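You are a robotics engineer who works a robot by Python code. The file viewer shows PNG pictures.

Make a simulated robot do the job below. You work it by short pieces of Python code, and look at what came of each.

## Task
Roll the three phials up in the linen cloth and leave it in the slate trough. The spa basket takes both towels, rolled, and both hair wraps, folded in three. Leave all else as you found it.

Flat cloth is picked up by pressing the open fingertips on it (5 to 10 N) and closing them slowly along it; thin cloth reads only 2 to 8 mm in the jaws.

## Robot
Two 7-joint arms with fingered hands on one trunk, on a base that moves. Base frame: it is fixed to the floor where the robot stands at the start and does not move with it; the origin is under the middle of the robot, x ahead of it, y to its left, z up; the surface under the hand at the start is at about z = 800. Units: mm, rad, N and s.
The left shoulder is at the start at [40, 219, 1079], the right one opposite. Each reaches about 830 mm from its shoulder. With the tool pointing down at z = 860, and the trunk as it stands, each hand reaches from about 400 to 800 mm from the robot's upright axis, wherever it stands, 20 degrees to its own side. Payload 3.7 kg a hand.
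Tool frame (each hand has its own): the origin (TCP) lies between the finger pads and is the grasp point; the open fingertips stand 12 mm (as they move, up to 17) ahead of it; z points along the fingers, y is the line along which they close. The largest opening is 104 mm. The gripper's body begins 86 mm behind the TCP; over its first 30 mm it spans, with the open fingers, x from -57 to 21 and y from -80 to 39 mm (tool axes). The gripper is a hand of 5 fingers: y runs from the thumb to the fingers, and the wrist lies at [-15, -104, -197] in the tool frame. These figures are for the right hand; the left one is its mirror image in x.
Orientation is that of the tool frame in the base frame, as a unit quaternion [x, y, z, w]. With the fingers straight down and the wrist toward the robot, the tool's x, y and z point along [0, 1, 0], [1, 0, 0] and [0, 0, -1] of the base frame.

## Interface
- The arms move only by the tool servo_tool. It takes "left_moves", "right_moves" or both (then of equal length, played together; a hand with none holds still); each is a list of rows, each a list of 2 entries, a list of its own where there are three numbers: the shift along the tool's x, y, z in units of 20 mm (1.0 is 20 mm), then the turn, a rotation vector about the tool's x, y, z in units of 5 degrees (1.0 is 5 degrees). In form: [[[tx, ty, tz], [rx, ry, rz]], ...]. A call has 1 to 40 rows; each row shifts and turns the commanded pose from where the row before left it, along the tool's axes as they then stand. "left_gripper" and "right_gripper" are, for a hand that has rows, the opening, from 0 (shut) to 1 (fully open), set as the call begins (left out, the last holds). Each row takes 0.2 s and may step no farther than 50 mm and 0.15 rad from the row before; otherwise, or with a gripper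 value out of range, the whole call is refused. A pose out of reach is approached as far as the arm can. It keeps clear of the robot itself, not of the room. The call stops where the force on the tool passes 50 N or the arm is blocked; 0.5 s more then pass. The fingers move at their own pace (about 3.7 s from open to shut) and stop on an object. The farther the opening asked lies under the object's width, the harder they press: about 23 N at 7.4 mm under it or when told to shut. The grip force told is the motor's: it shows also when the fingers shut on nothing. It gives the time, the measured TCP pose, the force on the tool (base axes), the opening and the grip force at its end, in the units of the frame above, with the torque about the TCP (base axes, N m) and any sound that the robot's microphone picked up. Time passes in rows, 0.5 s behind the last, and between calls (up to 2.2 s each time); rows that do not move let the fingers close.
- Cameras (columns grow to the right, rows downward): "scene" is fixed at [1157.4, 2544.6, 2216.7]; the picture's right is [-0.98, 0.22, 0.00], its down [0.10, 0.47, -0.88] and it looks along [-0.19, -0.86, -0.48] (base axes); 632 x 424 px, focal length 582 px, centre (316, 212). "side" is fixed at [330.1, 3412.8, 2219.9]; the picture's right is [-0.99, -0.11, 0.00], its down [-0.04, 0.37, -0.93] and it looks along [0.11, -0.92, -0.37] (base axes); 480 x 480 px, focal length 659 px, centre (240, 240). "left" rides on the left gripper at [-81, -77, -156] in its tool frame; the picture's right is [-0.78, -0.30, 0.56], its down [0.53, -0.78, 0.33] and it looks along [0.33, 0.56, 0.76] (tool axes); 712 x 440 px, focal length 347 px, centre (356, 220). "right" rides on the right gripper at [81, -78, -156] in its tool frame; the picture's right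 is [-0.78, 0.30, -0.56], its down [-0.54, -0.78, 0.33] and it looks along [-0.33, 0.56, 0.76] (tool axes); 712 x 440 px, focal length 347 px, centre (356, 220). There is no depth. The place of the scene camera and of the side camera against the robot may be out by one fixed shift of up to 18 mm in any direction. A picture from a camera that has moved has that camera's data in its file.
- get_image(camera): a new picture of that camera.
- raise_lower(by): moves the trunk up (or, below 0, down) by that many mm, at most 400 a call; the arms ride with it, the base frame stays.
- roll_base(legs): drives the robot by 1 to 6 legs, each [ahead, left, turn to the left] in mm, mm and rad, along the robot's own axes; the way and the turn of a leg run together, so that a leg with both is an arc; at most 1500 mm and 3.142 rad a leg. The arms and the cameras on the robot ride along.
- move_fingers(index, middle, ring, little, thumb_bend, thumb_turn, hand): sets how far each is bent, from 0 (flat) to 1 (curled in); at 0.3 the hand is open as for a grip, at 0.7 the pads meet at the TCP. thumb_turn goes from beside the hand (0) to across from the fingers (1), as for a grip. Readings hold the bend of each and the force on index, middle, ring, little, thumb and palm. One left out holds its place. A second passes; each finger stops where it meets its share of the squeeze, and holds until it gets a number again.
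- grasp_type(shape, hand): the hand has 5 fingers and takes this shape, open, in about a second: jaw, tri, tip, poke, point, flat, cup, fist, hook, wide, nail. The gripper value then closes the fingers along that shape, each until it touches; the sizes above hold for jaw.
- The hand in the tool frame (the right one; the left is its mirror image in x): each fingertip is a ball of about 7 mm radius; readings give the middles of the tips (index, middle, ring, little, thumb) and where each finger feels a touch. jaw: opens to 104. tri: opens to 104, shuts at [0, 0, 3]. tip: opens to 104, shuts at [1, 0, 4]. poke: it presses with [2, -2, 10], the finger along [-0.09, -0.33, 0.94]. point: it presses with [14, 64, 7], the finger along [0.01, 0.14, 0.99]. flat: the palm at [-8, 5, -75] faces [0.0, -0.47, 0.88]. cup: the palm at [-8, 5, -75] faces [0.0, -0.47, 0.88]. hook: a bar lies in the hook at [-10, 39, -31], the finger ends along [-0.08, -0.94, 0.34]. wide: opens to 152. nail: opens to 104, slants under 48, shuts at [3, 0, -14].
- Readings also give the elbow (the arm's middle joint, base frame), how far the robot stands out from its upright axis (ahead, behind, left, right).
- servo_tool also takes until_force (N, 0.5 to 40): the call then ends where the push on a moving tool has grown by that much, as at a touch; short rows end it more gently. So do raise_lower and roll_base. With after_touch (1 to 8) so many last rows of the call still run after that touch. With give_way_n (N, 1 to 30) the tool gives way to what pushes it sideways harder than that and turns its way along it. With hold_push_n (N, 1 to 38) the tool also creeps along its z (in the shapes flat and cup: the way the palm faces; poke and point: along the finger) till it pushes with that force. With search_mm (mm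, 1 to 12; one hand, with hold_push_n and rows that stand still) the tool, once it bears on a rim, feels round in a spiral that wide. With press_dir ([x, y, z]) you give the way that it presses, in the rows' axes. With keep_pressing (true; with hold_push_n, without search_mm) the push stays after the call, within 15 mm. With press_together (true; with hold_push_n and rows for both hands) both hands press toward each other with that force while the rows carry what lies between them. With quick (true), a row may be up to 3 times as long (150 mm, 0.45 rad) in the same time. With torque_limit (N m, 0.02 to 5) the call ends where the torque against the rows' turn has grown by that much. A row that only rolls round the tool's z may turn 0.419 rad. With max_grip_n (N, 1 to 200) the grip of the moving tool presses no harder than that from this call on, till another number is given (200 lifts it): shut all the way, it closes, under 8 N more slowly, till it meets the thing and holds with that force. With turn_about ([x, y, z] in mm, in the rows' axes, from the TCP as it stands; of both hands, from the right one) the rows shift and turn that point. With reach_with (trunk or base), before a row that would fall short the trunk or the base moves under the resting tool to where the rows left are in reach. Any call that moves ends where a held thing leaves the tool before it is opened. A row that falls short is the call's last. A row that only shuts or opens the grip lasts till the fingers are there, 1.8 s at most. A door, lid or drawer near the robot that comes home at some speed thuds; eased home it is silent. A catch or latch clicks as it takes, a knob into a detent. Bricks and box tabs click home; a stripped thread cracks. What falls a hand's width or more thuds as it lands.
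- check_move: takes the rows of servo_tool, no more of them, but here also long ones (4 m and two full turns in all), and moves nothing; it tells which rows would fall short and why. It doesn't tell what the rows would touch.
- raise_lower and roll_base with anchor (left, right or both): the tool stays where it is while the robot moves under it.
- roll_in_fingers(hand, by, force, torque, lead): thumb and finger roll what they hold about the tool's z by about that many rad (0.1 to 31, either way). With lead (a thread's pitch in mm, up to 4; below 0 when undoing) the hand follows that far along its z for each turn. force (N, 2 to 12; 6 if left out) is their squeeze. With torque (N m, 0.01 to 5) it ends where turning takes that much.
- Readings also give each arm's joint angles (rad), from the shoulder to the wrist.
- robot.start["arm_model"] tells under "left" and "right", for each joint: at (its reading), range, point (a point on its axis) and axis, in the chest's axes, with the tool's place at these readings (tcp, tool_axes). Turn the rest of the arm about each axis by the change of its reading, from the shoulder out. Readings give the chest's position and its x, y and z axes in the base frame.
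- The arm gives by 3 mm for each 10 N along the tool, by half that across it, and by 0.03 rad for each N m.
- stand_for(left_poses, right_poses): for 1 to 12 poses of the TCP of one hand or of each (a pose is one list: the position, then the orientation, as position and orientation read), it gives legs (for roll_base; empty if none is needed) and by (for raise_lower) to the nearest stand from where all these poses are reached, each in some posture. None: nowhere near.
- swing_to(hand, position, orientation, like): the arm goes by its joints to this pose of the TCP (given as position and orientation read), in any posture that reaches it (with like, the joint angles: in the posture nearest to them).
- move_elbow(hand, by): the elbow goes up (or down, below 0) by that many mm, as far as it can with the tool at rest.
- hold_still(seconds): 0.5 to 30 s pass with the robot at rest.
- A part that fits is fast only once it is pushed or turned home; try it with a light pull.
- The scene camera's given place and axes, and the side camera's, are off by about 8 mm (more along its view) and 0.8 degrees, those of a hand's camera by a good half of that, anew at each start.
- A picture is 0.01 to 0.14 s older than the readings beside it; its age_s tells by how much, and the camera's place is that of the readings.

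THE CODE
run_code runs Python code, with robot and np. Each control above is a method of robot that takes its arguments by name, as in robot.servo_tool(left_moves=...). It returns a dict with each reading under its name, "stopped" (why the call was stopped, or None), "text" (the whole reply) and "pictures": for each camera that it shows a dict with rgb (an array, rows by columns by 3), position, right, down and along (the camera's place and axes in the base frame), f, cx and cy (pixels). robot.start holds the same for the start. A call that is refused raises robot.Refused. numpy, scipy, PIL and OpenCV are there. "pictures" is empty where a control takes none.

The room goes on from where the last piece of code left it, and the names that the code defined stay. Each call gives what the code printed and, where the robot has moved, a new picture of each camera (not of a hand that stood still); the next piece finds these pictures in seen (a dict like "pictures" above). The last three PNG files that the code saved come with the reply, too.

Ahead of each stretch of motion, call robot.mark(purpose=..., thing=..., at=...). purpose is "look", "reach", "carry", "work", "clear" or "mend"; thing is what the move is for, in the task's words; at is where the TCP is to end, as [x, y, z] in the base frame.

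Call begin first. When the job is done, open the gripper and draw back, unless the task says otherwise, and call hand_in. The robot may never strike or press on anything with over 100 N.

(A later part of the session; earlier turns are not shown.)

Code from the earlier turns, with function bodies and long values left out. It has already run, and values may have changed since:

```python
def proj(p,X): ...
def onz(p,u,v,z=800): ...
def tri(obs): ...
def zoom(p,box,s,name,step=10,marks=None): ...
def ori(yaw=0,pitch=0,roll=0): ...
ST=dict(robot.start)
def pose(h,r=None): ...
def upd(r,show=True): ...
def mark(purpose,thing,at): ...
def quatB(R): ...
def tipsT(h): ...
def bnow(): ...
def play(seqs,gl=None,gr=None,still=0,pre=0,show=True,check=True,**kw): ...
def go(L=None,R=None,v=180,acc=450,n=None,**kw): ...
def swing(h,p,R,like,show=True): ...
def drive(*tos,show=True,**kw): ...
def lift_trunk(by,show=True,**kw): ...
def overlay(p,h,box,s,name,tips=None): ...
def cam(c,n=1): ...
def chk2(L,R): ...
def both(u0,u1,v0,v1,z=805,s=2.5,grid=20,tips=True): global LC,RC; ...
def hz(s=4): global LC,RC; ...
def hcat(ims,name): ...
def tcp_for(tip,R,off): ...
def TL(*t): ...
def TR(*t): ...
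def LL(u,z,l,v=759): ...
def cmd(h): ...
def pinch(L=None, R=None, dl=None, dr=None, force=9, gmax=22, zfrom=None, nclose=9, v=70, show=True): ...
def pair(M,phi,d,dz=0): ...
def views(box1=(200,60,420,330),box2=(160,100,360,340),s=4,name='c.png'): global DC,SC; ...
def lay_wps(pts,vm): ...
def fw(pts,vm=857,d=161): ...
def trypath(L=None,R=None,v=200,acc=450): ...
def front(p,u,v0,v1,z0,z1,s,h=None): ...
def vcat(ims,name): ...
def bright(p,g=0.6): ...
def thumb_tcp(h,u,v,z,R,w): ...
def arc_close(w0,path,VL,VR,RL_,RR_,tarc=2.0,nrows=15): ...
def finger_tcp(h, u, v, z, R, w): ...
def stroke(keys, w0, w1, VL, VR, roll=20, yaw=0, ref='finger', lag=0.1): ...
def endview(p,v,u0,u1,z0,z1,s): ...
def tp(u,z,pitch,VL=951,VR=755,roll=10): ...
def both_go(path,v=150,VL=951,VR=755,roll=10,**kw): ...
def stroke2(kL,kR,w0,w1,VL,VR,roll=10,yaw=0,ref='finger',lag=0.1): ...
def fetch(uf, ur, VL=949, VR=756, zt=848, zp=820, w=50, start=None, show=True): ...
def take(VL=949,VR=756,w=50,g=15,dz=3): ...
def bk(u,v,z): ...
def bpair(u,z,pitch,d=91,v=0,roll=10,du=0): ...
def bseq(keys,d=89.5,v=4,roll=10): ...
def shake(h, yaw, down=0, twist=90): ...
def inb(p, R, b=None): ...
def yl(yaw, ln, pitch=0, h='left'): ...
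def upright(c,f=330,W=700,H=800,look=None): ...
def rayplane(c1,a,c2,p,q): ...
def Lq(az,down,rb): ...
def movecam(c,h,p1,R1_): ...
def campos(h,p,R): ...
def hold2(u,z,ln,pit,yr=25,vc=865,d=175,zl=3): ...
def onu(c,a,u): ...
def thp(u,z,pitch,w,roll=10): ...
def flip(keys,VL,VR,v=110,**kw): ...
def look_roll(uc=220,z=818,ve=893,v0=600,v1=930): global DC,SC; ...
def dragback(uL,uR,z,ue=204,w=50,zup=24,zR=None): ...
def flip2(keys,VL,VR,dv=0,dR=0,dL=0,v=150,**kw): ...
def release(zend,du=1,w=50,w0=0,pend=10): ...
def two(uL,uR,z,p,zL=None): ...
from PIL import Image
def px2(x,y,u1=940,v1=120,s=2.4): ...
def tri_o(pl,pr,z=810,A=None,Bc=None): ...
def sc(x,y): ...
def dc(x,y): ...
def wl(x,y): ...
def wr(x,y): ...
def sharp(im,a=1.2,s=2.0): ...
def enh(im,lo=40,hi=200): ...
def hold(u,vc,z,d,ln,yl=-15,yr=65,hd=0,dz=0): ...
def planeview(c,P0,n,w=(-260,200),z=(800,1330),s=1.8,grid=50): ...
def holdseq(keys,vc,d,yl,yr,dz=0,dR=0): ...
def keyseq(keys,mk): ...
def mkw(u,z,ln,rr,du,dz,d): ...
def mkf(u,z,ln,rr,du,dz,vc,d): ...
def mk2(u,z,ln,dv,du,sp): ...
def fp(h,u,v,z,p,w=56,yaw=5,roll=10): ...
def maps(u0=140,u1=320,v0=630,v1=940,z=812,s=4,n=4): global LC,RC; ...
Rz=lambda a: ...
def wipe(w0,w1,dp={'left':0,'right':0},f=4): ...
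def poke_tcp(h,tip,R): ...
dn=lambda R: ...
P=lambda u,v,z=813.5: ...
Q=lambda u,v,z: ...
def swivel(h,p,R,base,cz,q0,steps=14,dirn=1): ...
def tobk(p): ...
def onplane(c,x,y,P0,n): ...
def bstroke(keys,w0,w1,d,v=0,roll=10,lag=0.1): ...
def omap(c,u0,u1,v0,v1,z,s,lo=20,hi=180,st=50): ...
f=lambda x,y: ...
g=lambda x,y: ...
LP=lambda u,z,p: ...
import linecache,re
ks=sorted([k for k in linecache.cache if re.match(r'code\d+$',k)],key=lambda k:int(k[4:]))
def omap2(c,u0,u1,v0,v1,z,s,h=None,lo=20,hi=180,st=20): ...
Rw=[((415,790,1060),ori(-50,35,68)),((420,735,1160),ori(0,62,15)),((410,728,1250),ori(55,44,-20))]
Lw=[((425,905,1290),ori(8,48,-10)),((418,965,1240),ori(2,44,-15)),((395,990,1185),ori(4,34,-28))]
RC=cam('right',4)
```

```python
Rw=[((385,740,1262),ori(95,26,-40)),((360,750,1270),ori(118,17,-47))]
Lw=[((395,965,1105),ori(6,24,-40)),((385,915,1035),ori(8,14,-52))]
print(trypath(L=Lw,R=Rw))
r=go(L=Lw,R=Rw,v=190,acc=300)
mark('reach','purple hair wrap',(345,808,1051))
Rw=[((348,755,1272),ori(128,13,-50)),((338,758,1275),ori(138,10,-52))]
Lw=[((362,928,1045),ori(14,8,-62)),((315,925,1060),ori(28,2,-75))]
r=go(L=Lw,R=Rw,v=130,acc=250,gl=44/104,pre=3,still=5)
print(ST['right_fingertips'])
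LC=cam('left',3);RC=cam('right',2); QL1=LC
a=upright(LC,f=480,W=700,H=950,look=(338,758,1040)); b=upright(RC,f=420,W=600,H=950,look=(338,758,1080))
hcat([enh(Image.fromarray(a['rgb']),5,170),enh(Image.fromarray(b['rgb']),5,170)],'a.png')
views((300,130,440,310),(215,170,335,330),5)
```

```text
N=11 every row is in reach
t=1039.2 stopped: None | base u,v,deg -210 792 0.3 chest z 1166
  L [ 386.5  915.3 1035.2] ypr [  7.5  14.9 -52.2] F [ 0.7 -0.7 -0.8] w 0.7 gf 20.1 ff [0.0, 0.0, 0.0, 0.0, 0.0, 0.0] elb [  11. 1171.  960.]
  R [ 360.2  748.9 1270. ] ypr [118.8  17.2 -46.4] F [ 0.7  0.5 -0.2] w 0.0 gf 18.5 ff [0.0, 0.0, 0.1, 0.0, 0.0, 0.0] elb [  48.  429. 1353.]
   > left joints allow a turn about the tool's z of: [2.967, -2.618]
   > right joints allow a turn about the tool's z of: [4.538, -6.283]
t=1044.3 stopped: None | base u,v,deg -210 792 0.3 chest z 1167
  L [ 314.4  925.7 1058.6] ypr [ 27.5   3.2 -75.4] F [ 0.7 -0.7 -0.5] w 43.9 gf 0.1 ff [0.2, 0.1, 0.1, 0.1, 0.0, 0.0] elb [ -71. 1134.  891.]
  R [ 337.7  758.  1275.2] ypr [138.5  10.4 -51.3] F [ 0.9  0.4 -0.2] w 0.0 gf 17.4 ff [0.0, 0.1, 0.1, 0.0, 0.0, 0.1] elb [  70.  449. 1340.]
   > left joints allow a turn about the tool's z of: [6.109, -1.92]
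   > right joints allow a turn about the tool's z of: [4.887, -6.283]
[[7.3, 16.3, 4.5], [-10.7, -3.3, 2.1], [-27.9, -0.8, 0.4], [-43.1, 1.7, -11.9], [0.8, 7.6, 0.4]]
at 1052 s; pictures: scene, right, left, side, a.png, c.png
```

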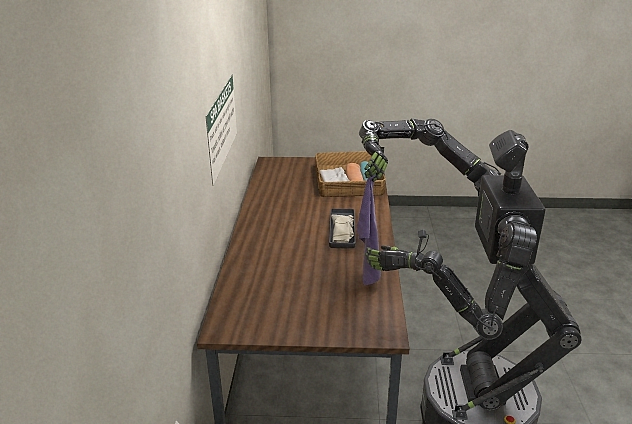

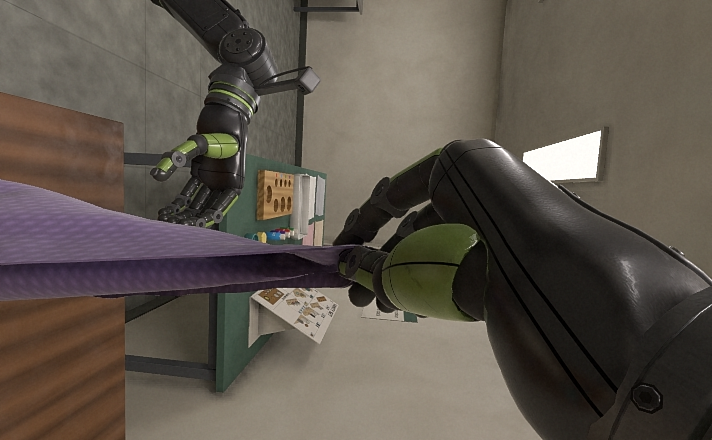

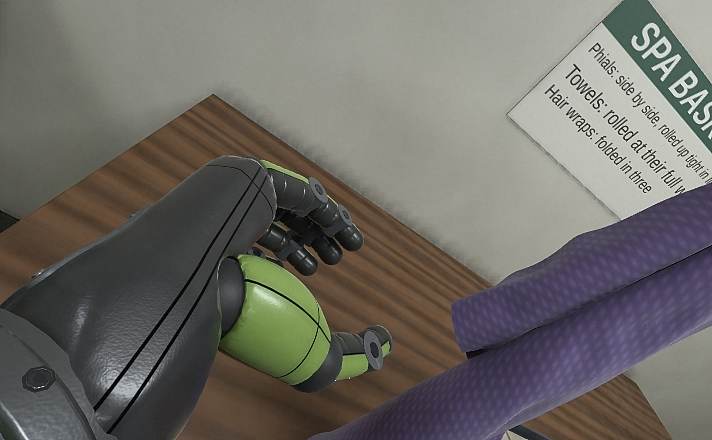

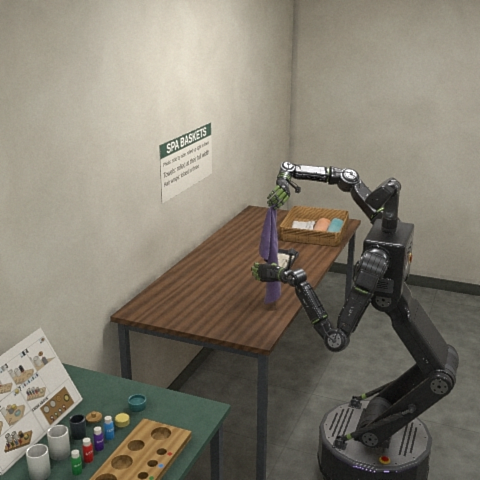

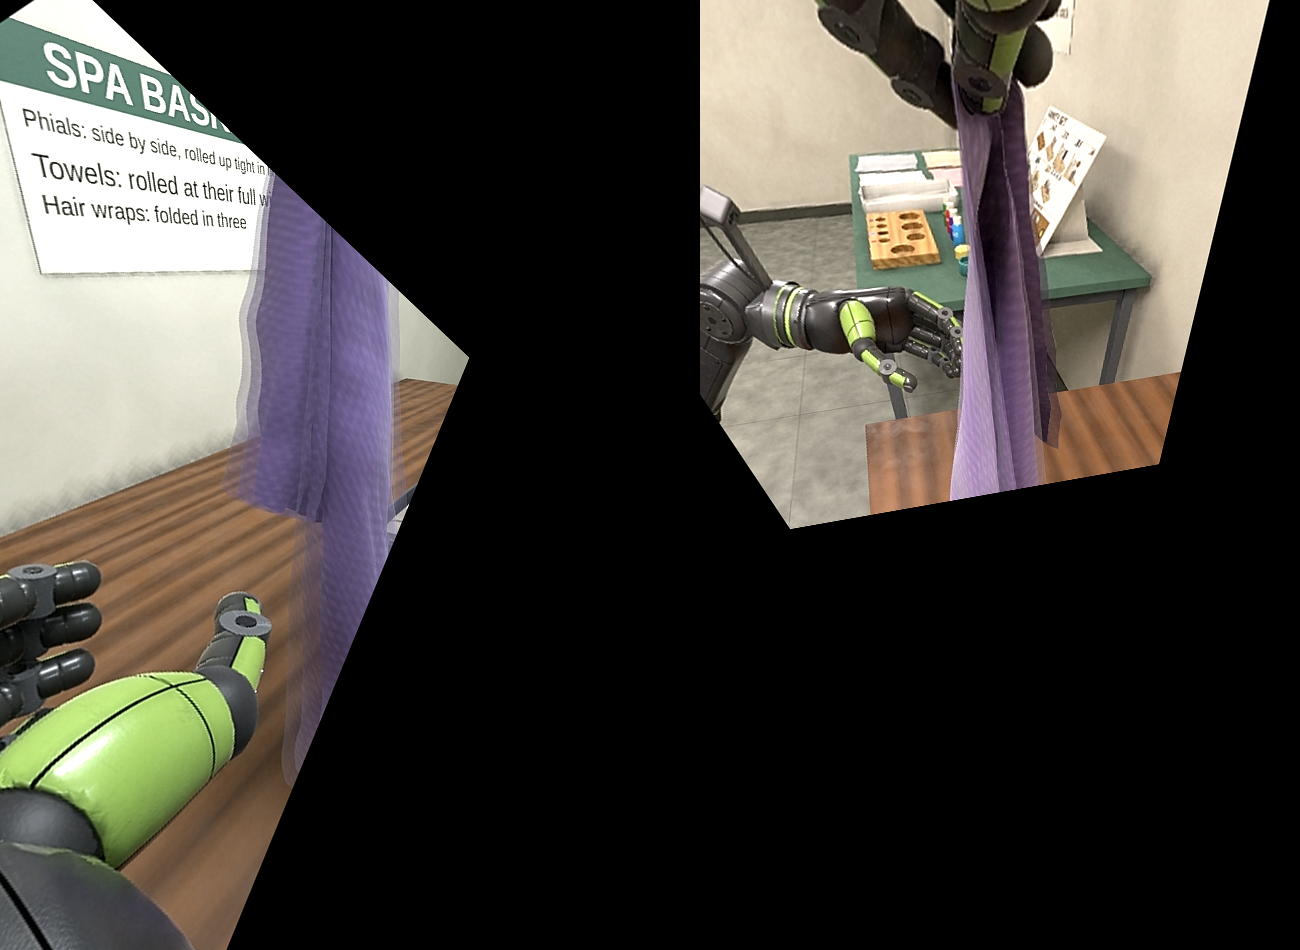

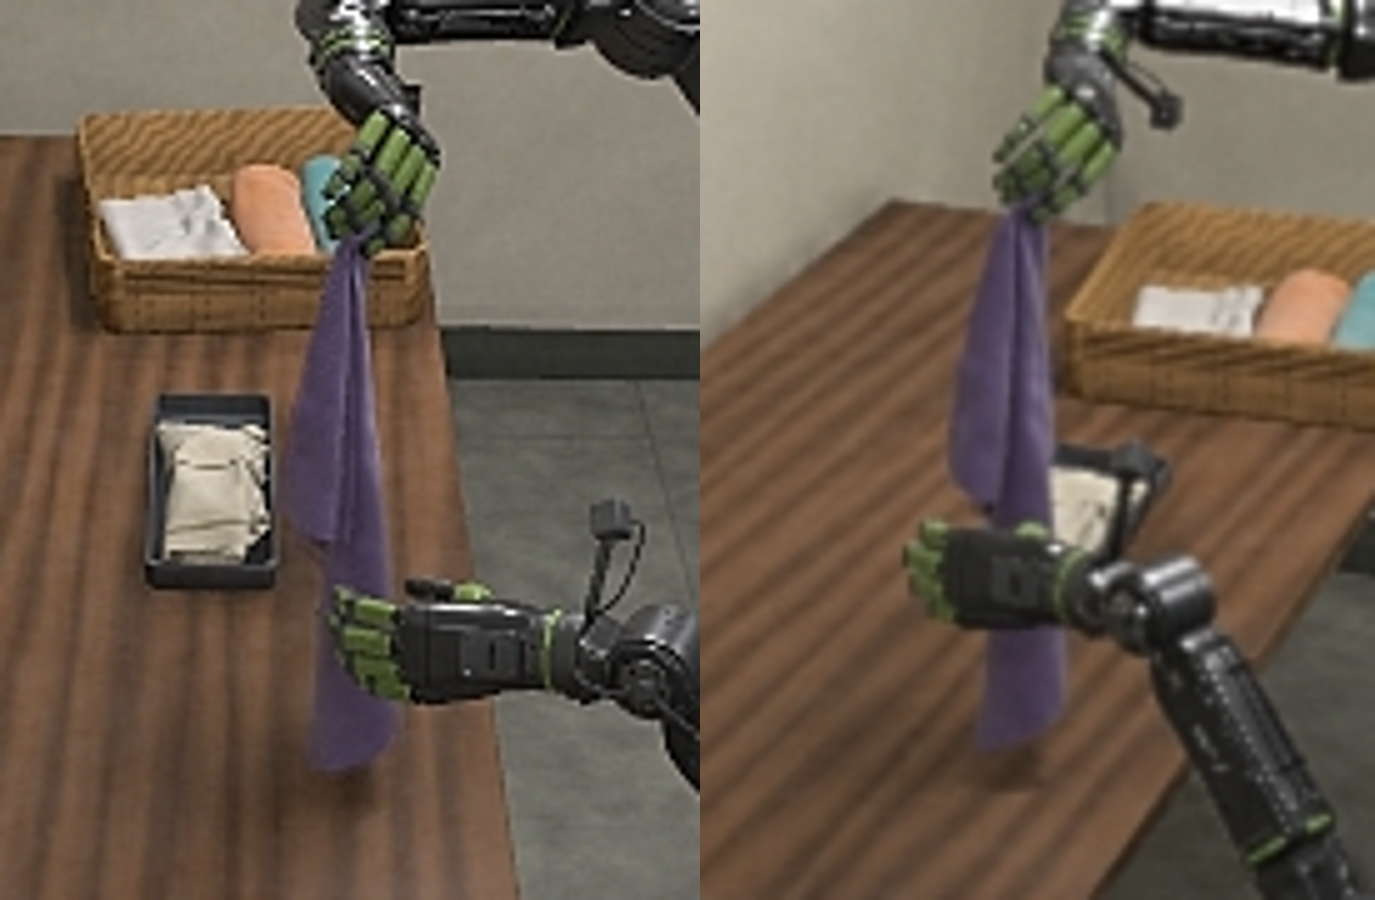

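```python
r=upd(robot.hold_still(seconds=3))
LC=cam('left',2);RC=cam('right',2); QL1=LC
enh(sharp(zoom(LC,(380,140,712,440),3.4,None,step=20),0.7),5,150).save('a.png')
enh(sharp(zoom(RC,(0,150,420,350),2.8,None,step=20),0.7),5,170).save('b.png')
SC=cam('scene',4);DC=cam('side',4)
hcat([enh(zoom(SC,(345,165,405,295),8,None,step=10),10,170),enh(zoom(DC,(245,195,305,315),8*130/120,None,step=10),10,170)],'c.png')
```

```text
t=1057.9 stopped: None | base u,v,deg -210 792 0.3 chest z 1167
  L [ 314.4  925.6 1058.6] ypr [ 27.5   3.2 -75.4] F [ 0.6 -0.7 -0.5] w 43.9 gf 0.1 ff [0.0, 0.1, 0.0, 0.0, 0.0, 0.0] elb [ -71. 1134.  891.]
  R [ 337.7  758.  1275.2] ypr [138.5  10.4 -51.3] F [ 0.7  0.6 -0.4] w 0.0 gf 18.3 ff [0.0, 0.0, 0.1, 0.1, 0.0, 0.0] elb [  70.  449. 1340.]
at 1059 s; pictures: scene, side, a.png, b.png, c.png
```

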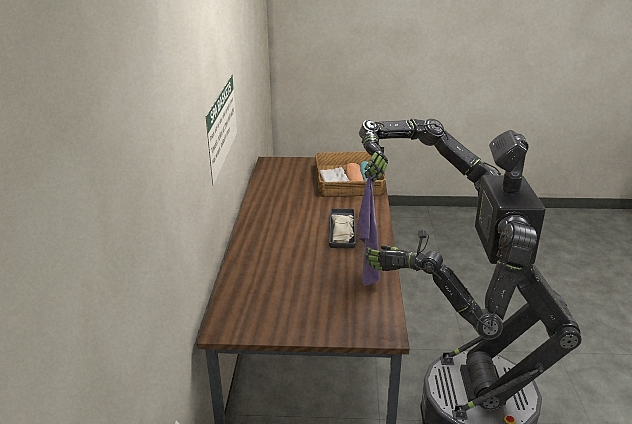

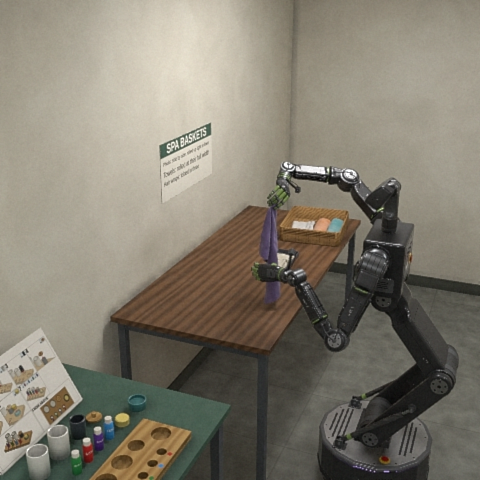

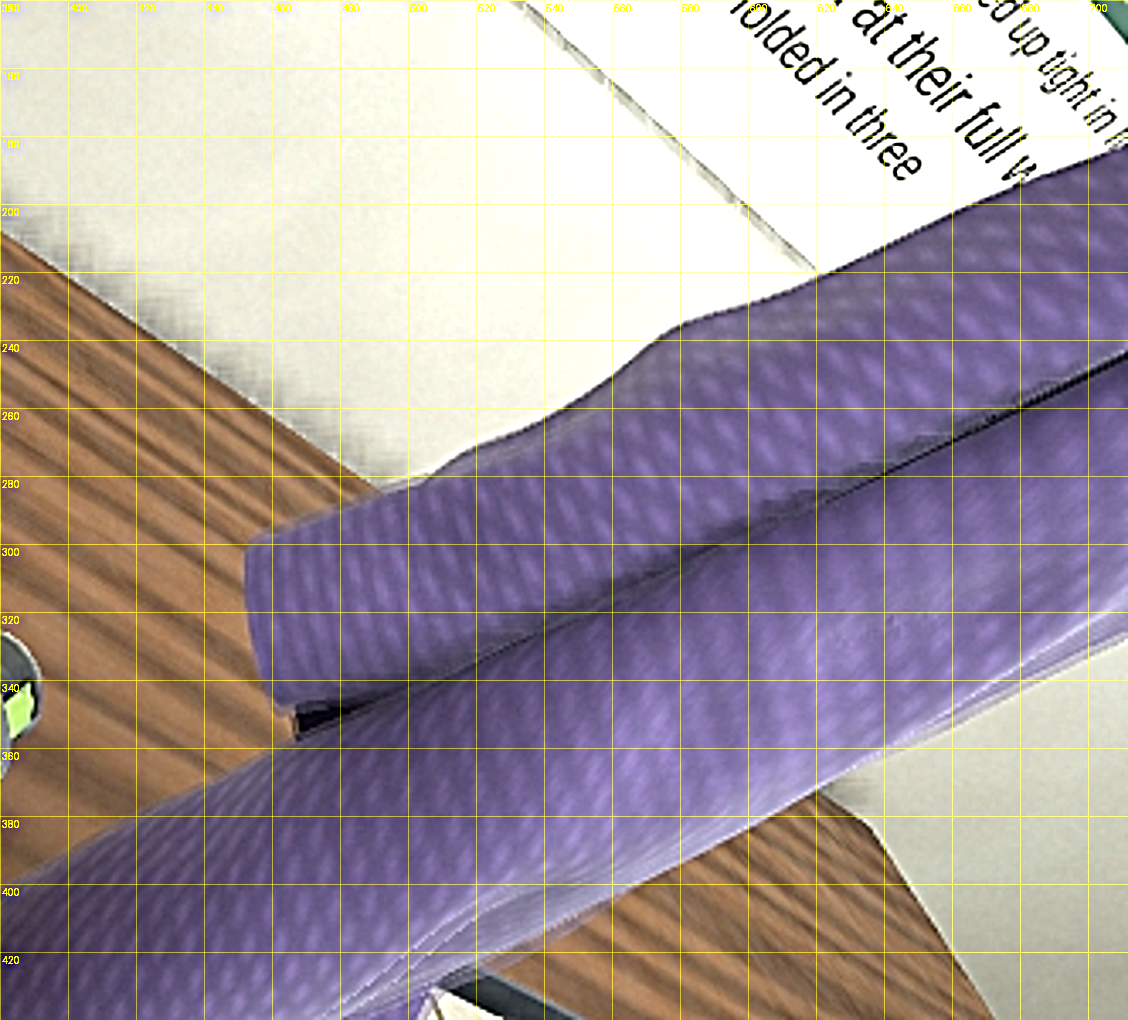

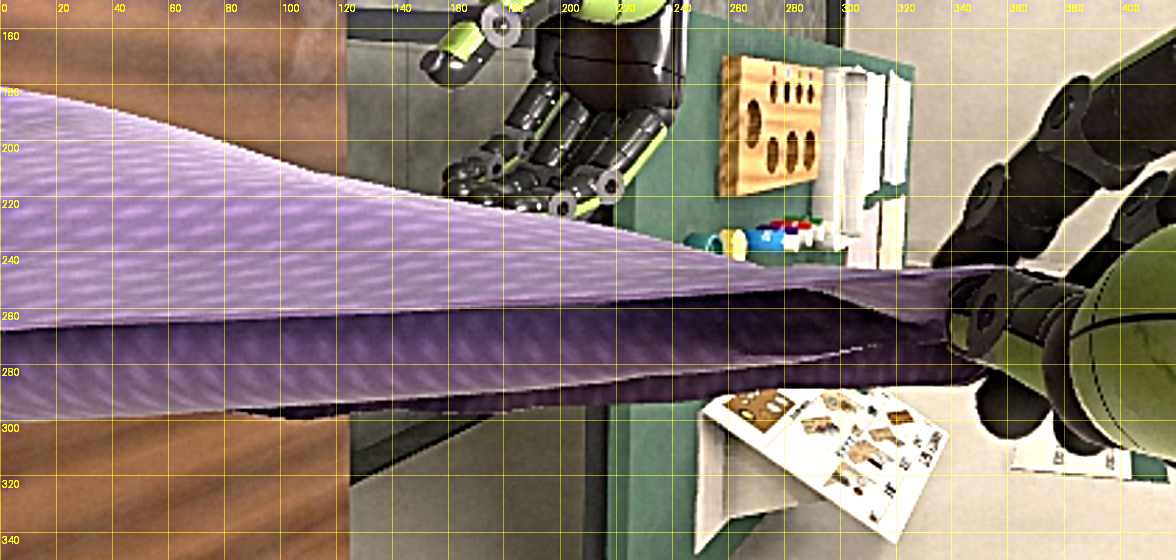

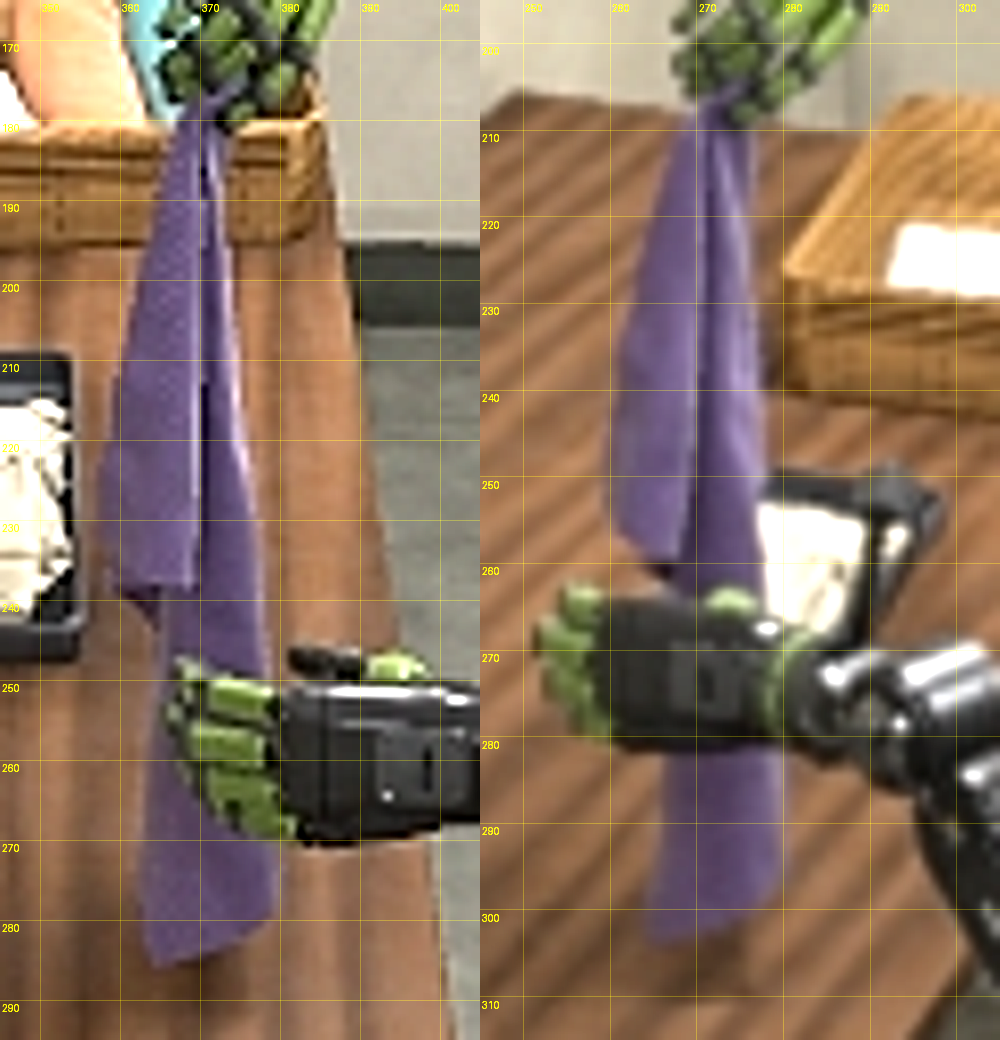

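```python
for nm,a_,b_,c_ in(('C',(465,348),(369.5,238.3),(268,260)),('fold',(452,299),(358.3,237),(259.5,254)),('inner',(467,357),(365,243),(267,262))):
    print(nm,tri([(LC,*a_),(SC,*b_)]),tri([(LC,*a_),(SC,*b_),(DC,c_[0]-5.0,c_[1]+2.5)])[0].round())
print(LC['position'].round(), SC['position'].round(), DC['position'].round())
print([ (proj(SC,t).round(1),proj(DC,t).round(1)) for t in tipsT('left')[[0,4]]])
LC=cam('left',1)
enh(sharp(zoom(LC,(420,260,560,400),7,None,step=0),0.5),5,130).save('a.png')
```

```text
C (array([ 330.1,  821.6, 1044.4]), [np.float64(0.8986889478249858), np.float64(0.8986889478251618)]) [ 332.  820. 1039.]
fold (array([ 373.4,  822.8, 1047.2]), [np.float64(3.254464250949118), np.float64(3.2544642509491197)]) [ 373.  824. 1051.]
inner (array([ 346.2,  795.8, 1016.2]), [np.float64(7.131689867138966), np.float64(7.131689867138994)]) [ 347.  794. 1013.]
[ 180. 1003. 1172.] [ 455. 2758. 2217.] [-570. 3381. 2220.]
[(array([367.6, 249.4]), array([252.2, 264.8])), (array([381.6, 248.4]), array([265.8, 266.6]))]
at 1059 s; pictures: a.png
```

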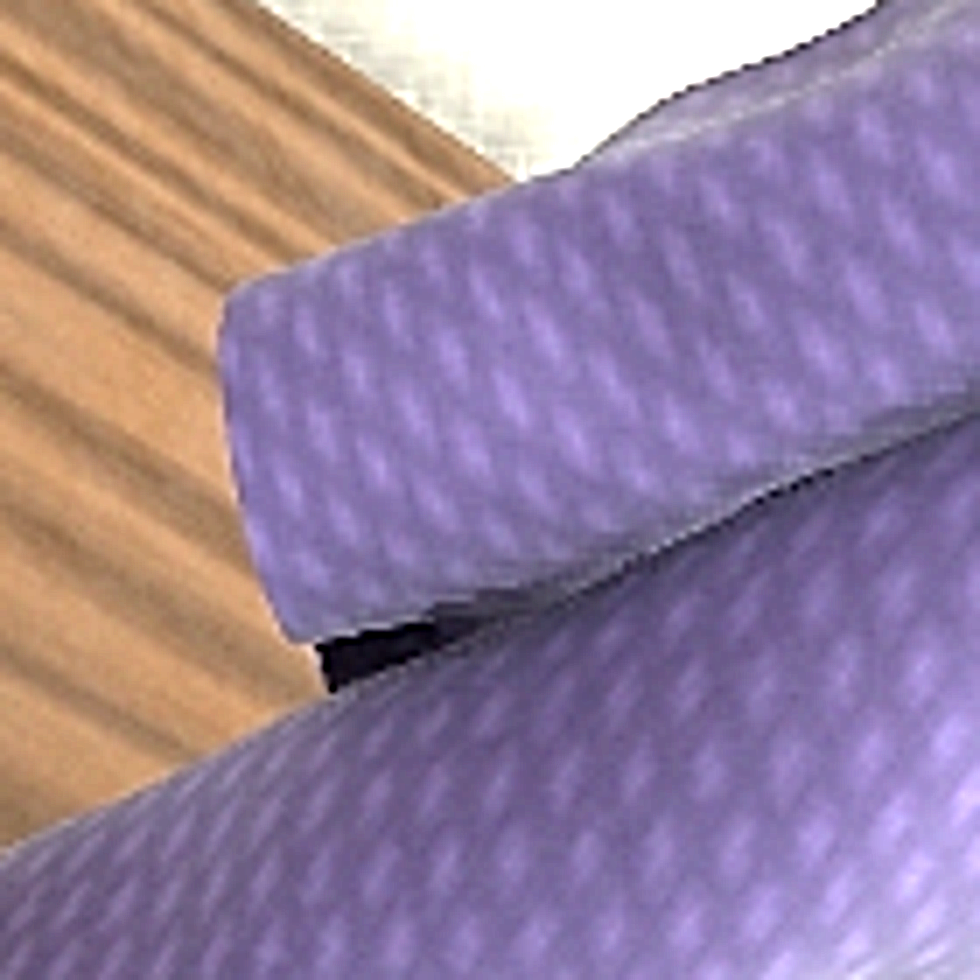

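```python
RLq=ori(64,0,-80)
Lw=[((285,890,1064),ori(46,1,-78)),((272,850,1068),RLq)]
print(trypath(L=Lw+[((350,818,1066),RLq)],v=130))
r=go(L=Lw,v=130,acc=300,gl=32/104,still=1)
LC=cam('left',1); QL2=LC
enh(sharp(zoom(LC,(330,150,712,440),3,None,step=20),0.6),5,140).save('a.png')
print(ST['left_joint angles'])
```

```text
N=13 every row is in reach
t=1062.0 stopped: None | base u,v,deg -210 792 0.3 chest z 1167
  L [ 272.4  849.6 1067.5] ypr [ 63.5   0.5 -81.1] F [ 0.8 -0.6 -0.4] w 31.7 gf 0.0 ff [0.0, 0.0, 0.1, 0.1, 0.0, 0.0] elb [-74. 999. 865.]
  R [ 337.6  757.  1275.3] ypr [138.5  10.5 -51.3] F [ 0.5  0.3 -0.1] w 0.0 gf 18.4 ff [0.0, 0.0, 0.1, 0.0, 0.0, 0.0] elb [  70.  449. 1340.]
   > left joints allow a turn about the tool's z of: [5.934, -0.175]
[0.258, 0.0, -0.735, 2.302, -0.862, -1.396, 2.072]
at 1062 s; pictures: scene, left, side, a.png
```

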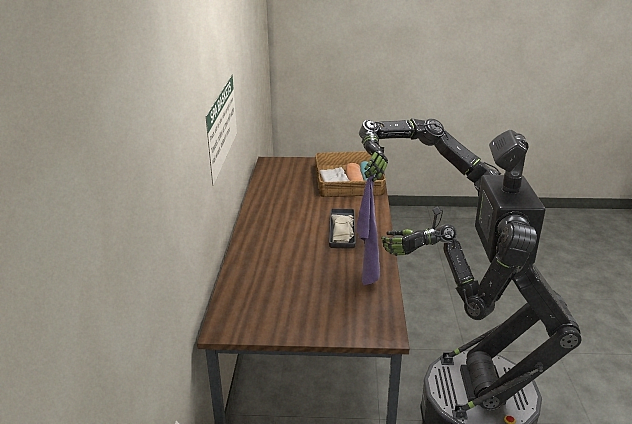

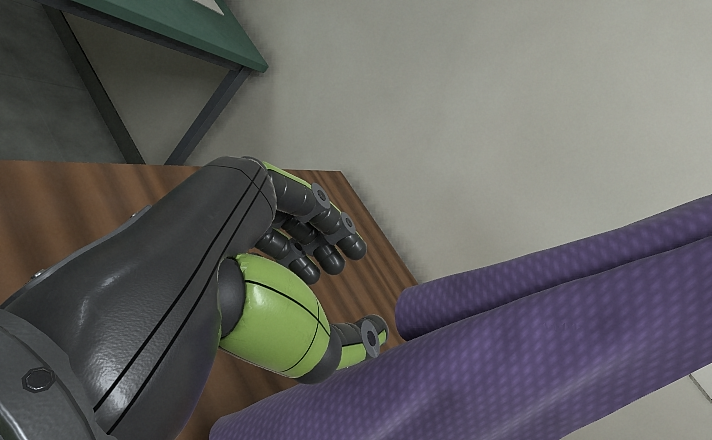

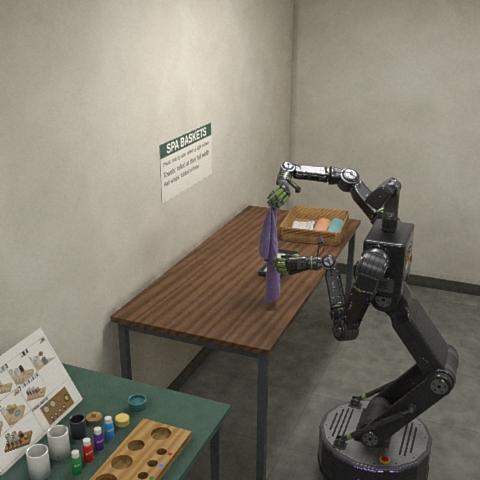

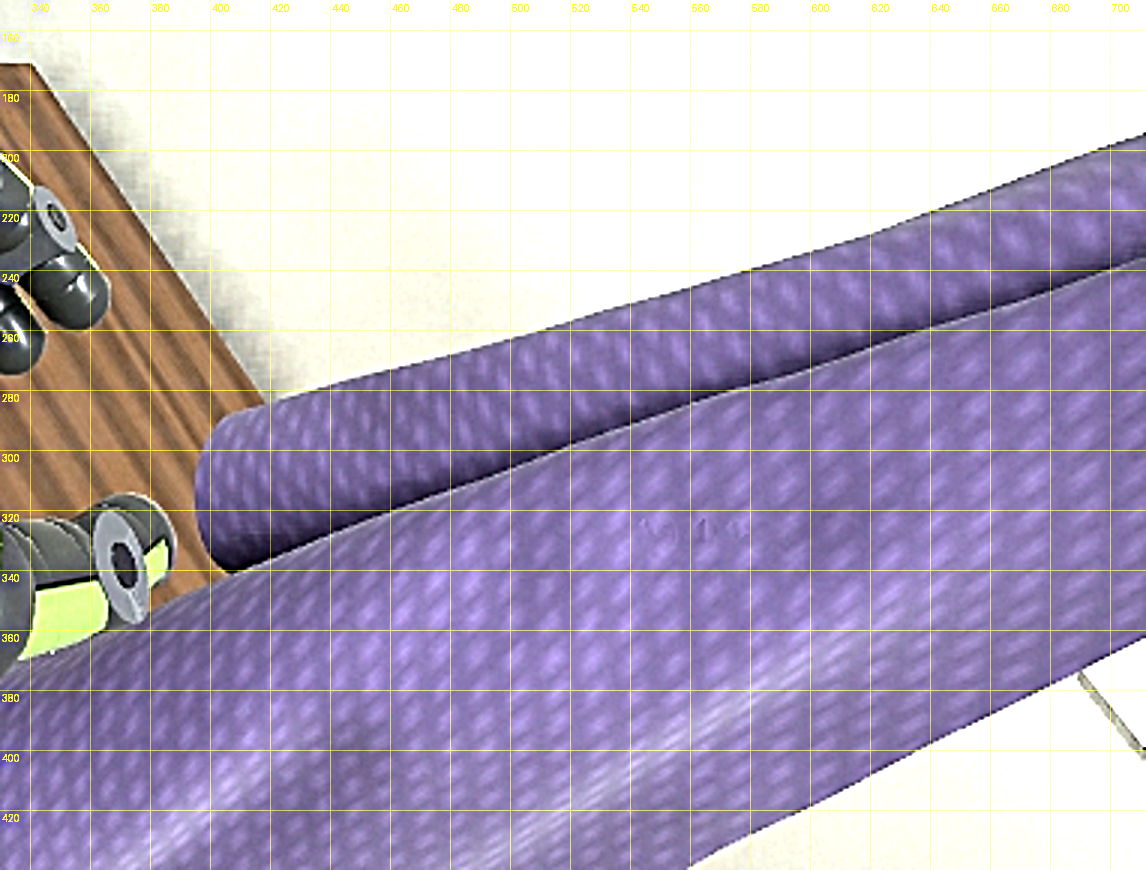

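```python
RC=cam('right',3)
U2=upright(RC,f=900,W=500,H=900,look=(360,800,1130))
a=enh(sharp(zoom(U2,(0,0,500,900),1.1,None,step=0),0.6),0,110)
U3=upright(QL1,f=900,W=500,H=900,look=(345,810,1100)); b=enh(sharp(zoom(U3,(0,0,500,900),1.1,None,step=0),0.6),10,130)
U4=upright(QL2,f=900,W=500,H=900,look=(345,810,1100)); c=enh(sharp(zoom(U4,(0,0,500,900),1.1,None,step=0),0.6),10,130)
hcat([a,b,c],'a.png')
SC=cam('scene',6);DC=cam('side',6)
hcat([enh(sharp(zoom(SC,(350,205,385,255),18,None,step=0),0.5),20,140),enh(sharp(zoom(DC,(252,225,287,275),18,None,step=0),0.5),20,140)],'c.png')
print(RC['position'].round(),QL2['position'].round())
```

```text
[ 290.  574. 1298.] [ 110.  843. 1171.]
at 1062 s; pictures: a.png, c.png
```

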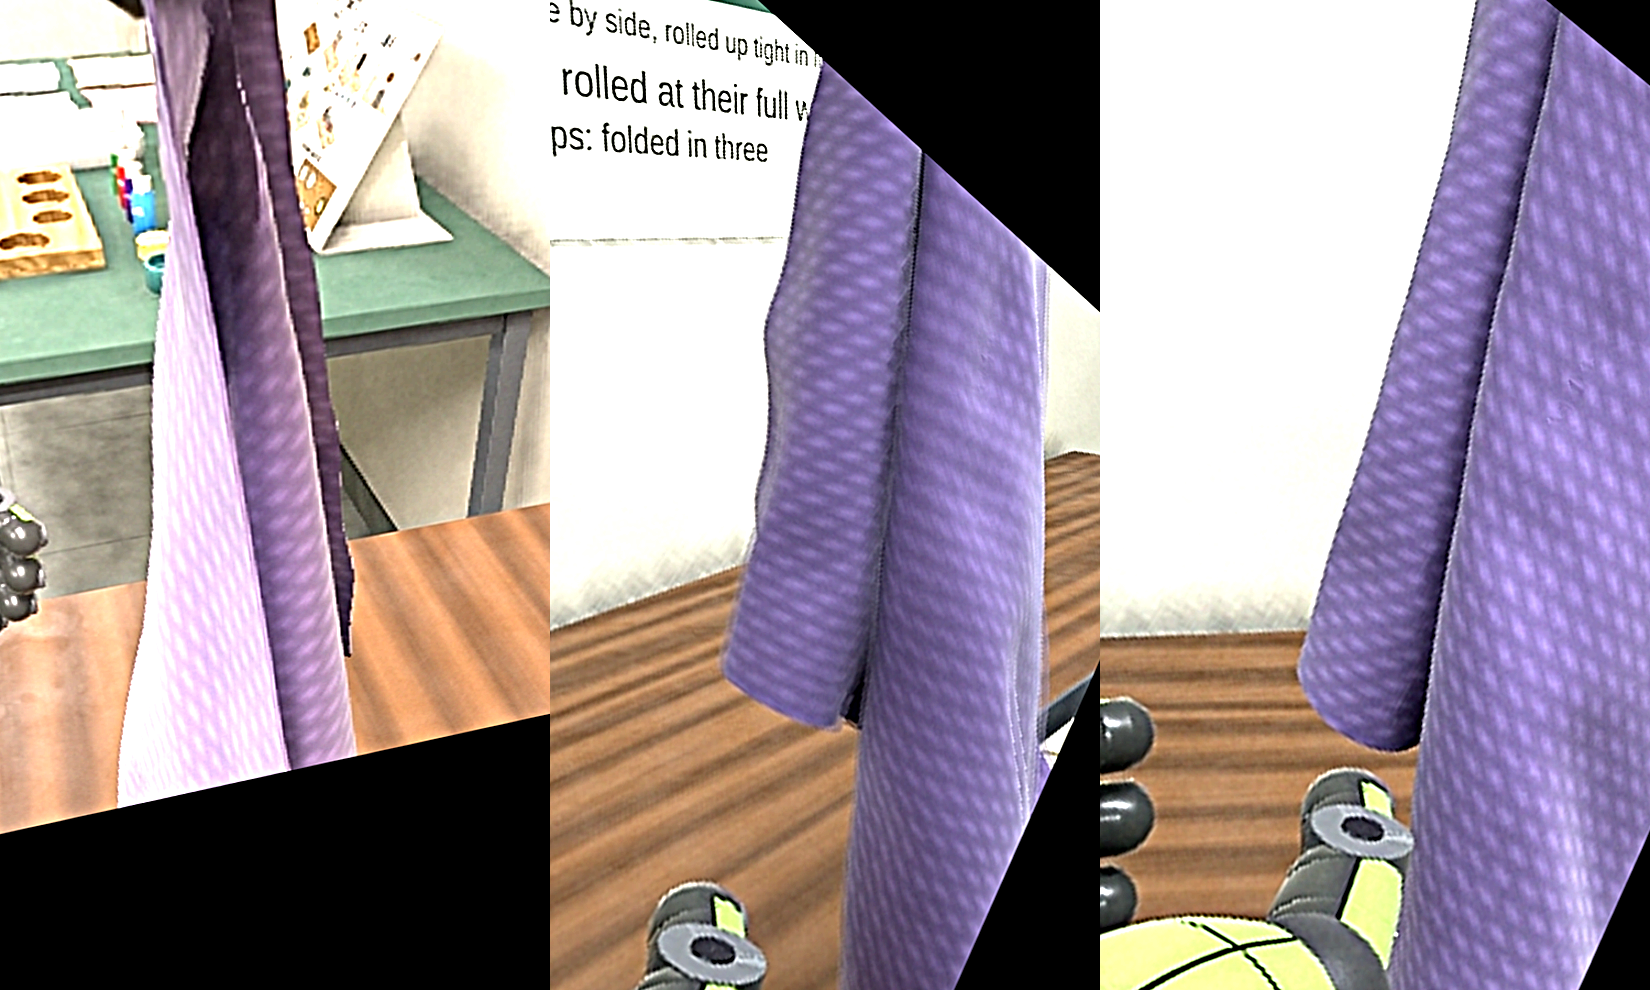

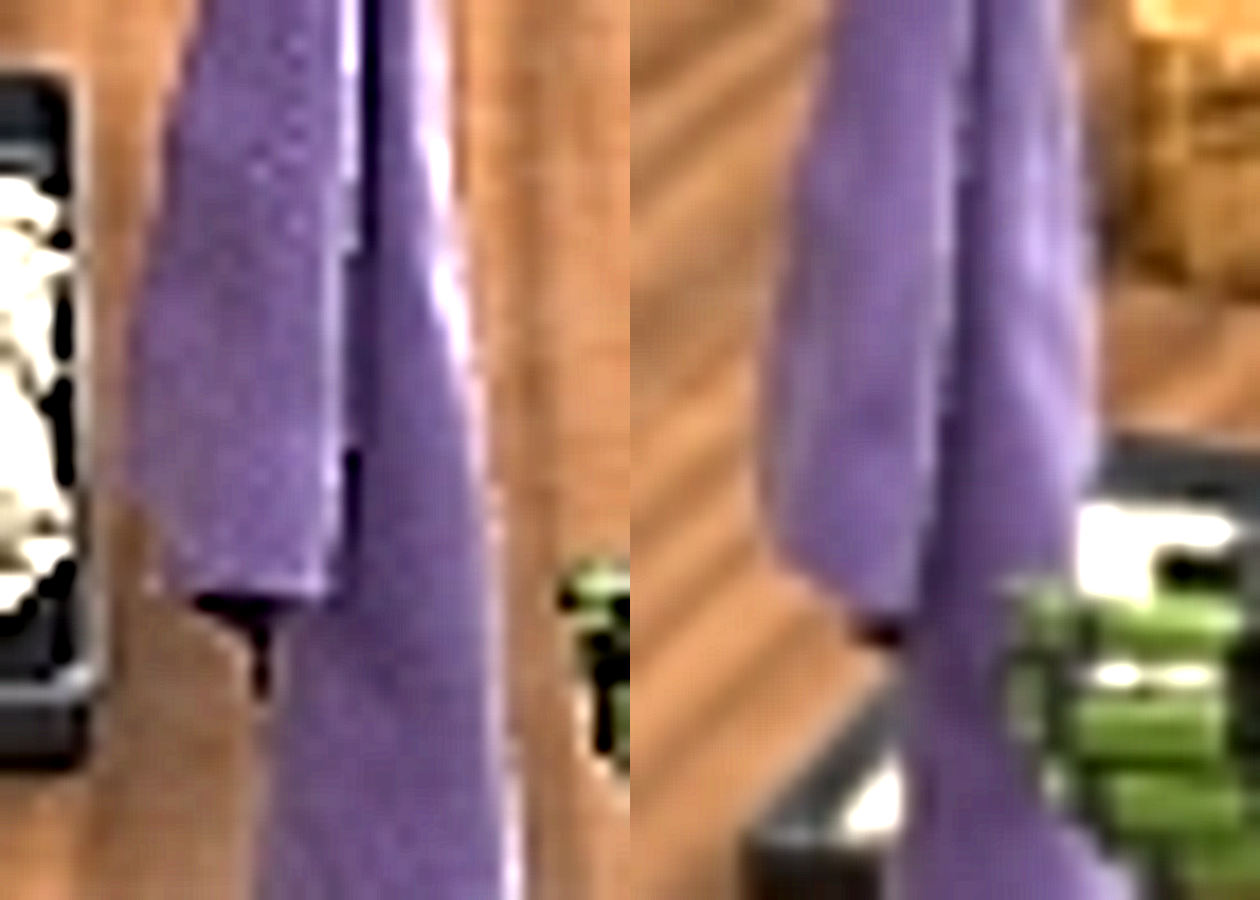

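```python
f=lambda x,y:(x/1.1,y/1.1)
Cp,res=tri([(U2,*f(350,657)),(SC,357,232.3)]); print('C',Cp.round(),res,np.linalg.norm(Cp-pose('right')[0]))
print('C2',tri([(U2,*f(354,572)),(SC,357,232.3)]))
print('C3',tri([(U2,*f(350,657)),(SC,357,232.3),(DC,259-5,256+2.5)]))
for nm,c,px in(('QL1 far sil',QL1,(452,299)),('QL2 left sil',QL2,(408,287)),('QL2 tip',QL2,(396,320)),('QL2 in',QL2,(408,341))):
    print(nm,[onz(c,*px,z).round() for z in(1040,1050)])
for px in((345,690),(283,700),(120,760)): print('right view',[onplane(U2,*f(*px),(0,v,0),np.array([0,1.,0])).round() for v in(740,765,790)])
for px in((440,328),(440,440)): print('QL2 body',[onplane(QL2,*px,(u,0,0),np.array([1.,0,0])).round() for u in(300,320,340)])
```

```text
C [ 382.  798. 1058.] [np.float64(3.759825633964632), np.float64(3.7598256339646685)] 225.17794523471403
C2 (array([ 387.3,  821.5, 1074.1]), [np.float64(8.216514376440376), np.float64(8.216514376440438)])
C3 (array([ 382.7,  803.5, 1049.4]), [np.float64(6.490442865899901), np.float64(10.405814689429443), np.float64(11.94150679508157)])
QL1 far sil [array([ 380.,  818., 1040.]), array([ 365.,  832., 1050.])]
QL2 left sil [array([ 378.,  829., 1040.]), array([ 357.,  830., 1050.])]
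QL2 tip [array([ 331.,  817., 1040.]), array([ 314.,  819., 1050.])]
QL2 in [array([ 328.,  801., 1040.]), array([ 311.,  804., 1050.])]
right view [array([ 360.,  740., 1109.]), array([ 371.,  765., 1080.]), array([ 382.,  790., 1052.])]
right view [array([ 343.,  740., 1110.]), array([ 352.,  765., 1082.]), array([ 360.,  790., 1054.])]
right view [array([ 301.,  740., 1103.]), array([ 303.,  765., 1073.]), array([ 305.,  790., 1044.])]
QL2 body [array([ 300.,  804., 1079.]), array([ 320.,  800., 1070.]), array([ 340.,  796., 1060.])]
QL2 body [array([ 300.,  748., 1036.]), array([ 320.,  738., 1022.]), array([ 340.,  728., 1007.])]
at 1062 s; pictures: none, as the robot has not moved
```

```python
Rw=[((365,770,1280),ori(95,22,-42)),((385,810,1282),ori(50,32,-32)),((395,860,1282),ori(2,38,-24))]
Lw=[((262,842,1068),ori(68,0,-80)),((262,830,1068),ori(74,0,-80)),((266,815,1068),ori(80,0,-80))]
t=trypath(L=Lw,R=Rw,v=170); print(t)
if 'short' not in t:
    r=go(L=Lw,R=Rw,v=170,acc=200,still=8)
    print(ST['right_fingertips'],ST['right_joint angles'],ST['left_joint angles'])
    LC=cam('left',1);RC=cam('right',1); QL3=LC
    a=upright(LC,f=700,W=600,H=950,look=(395,850,1100)); b=upright(RC,f=420,W=600,H=950,look=(395,850,1130))
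    hcat([enh(Image.fromarray(a['rgb']),5,150),enh(Image.fromarray(b['rgb']),5,170)],'a.png')
    views((300,130,440,310),(215,170,335,330),5)
```

```text
N=22 every row is in reach
t=1069.5 stopped: None | base u,v,deg -210 792 0.3 chest z 1167
  L [ 265.4  815.3 1068.5] ypr [ 79.3   0.2 -81. ] F [ 0.7 -0.5 -0.2] w 31.7 gf 0.1 ff [0.0, 0.0, 0.0, 0.1, 0.0, 0.1] elb [ 25. 989. 918.]
  R [ 393.6  862.7 1280.8] ypr [  3.1  37.7 -24.4] F [ 0.2 -0.3 -0.2] w 0.0 gf 17.9 ff [0.1, 0.1, 0.0, 0.0, 0.0, 0.0] elb [  35.  673. 1393.]
   > left joints allow a turn about the tool's z of: [4.712, -0.349]
   > right joints allow a turn about the tool's z of: [0.0, -1.571]
[[6.9, 17.3, 5.2], [-10.7, -3.3, 2.1], [-27.9, -0.8, 0.4], [-43.1, 1.7, -11.9], [2.6, 7.9, 0.4]] [2.447, -0.262, -2.143, 1.136, 1.297, -1.3, 1.335] [0.632, -0.021, -1.117, 2.046, -1.009, -1.972, 2.377]
at 1070 s; pictures: scene, right, left, side, a.png, c.png
```

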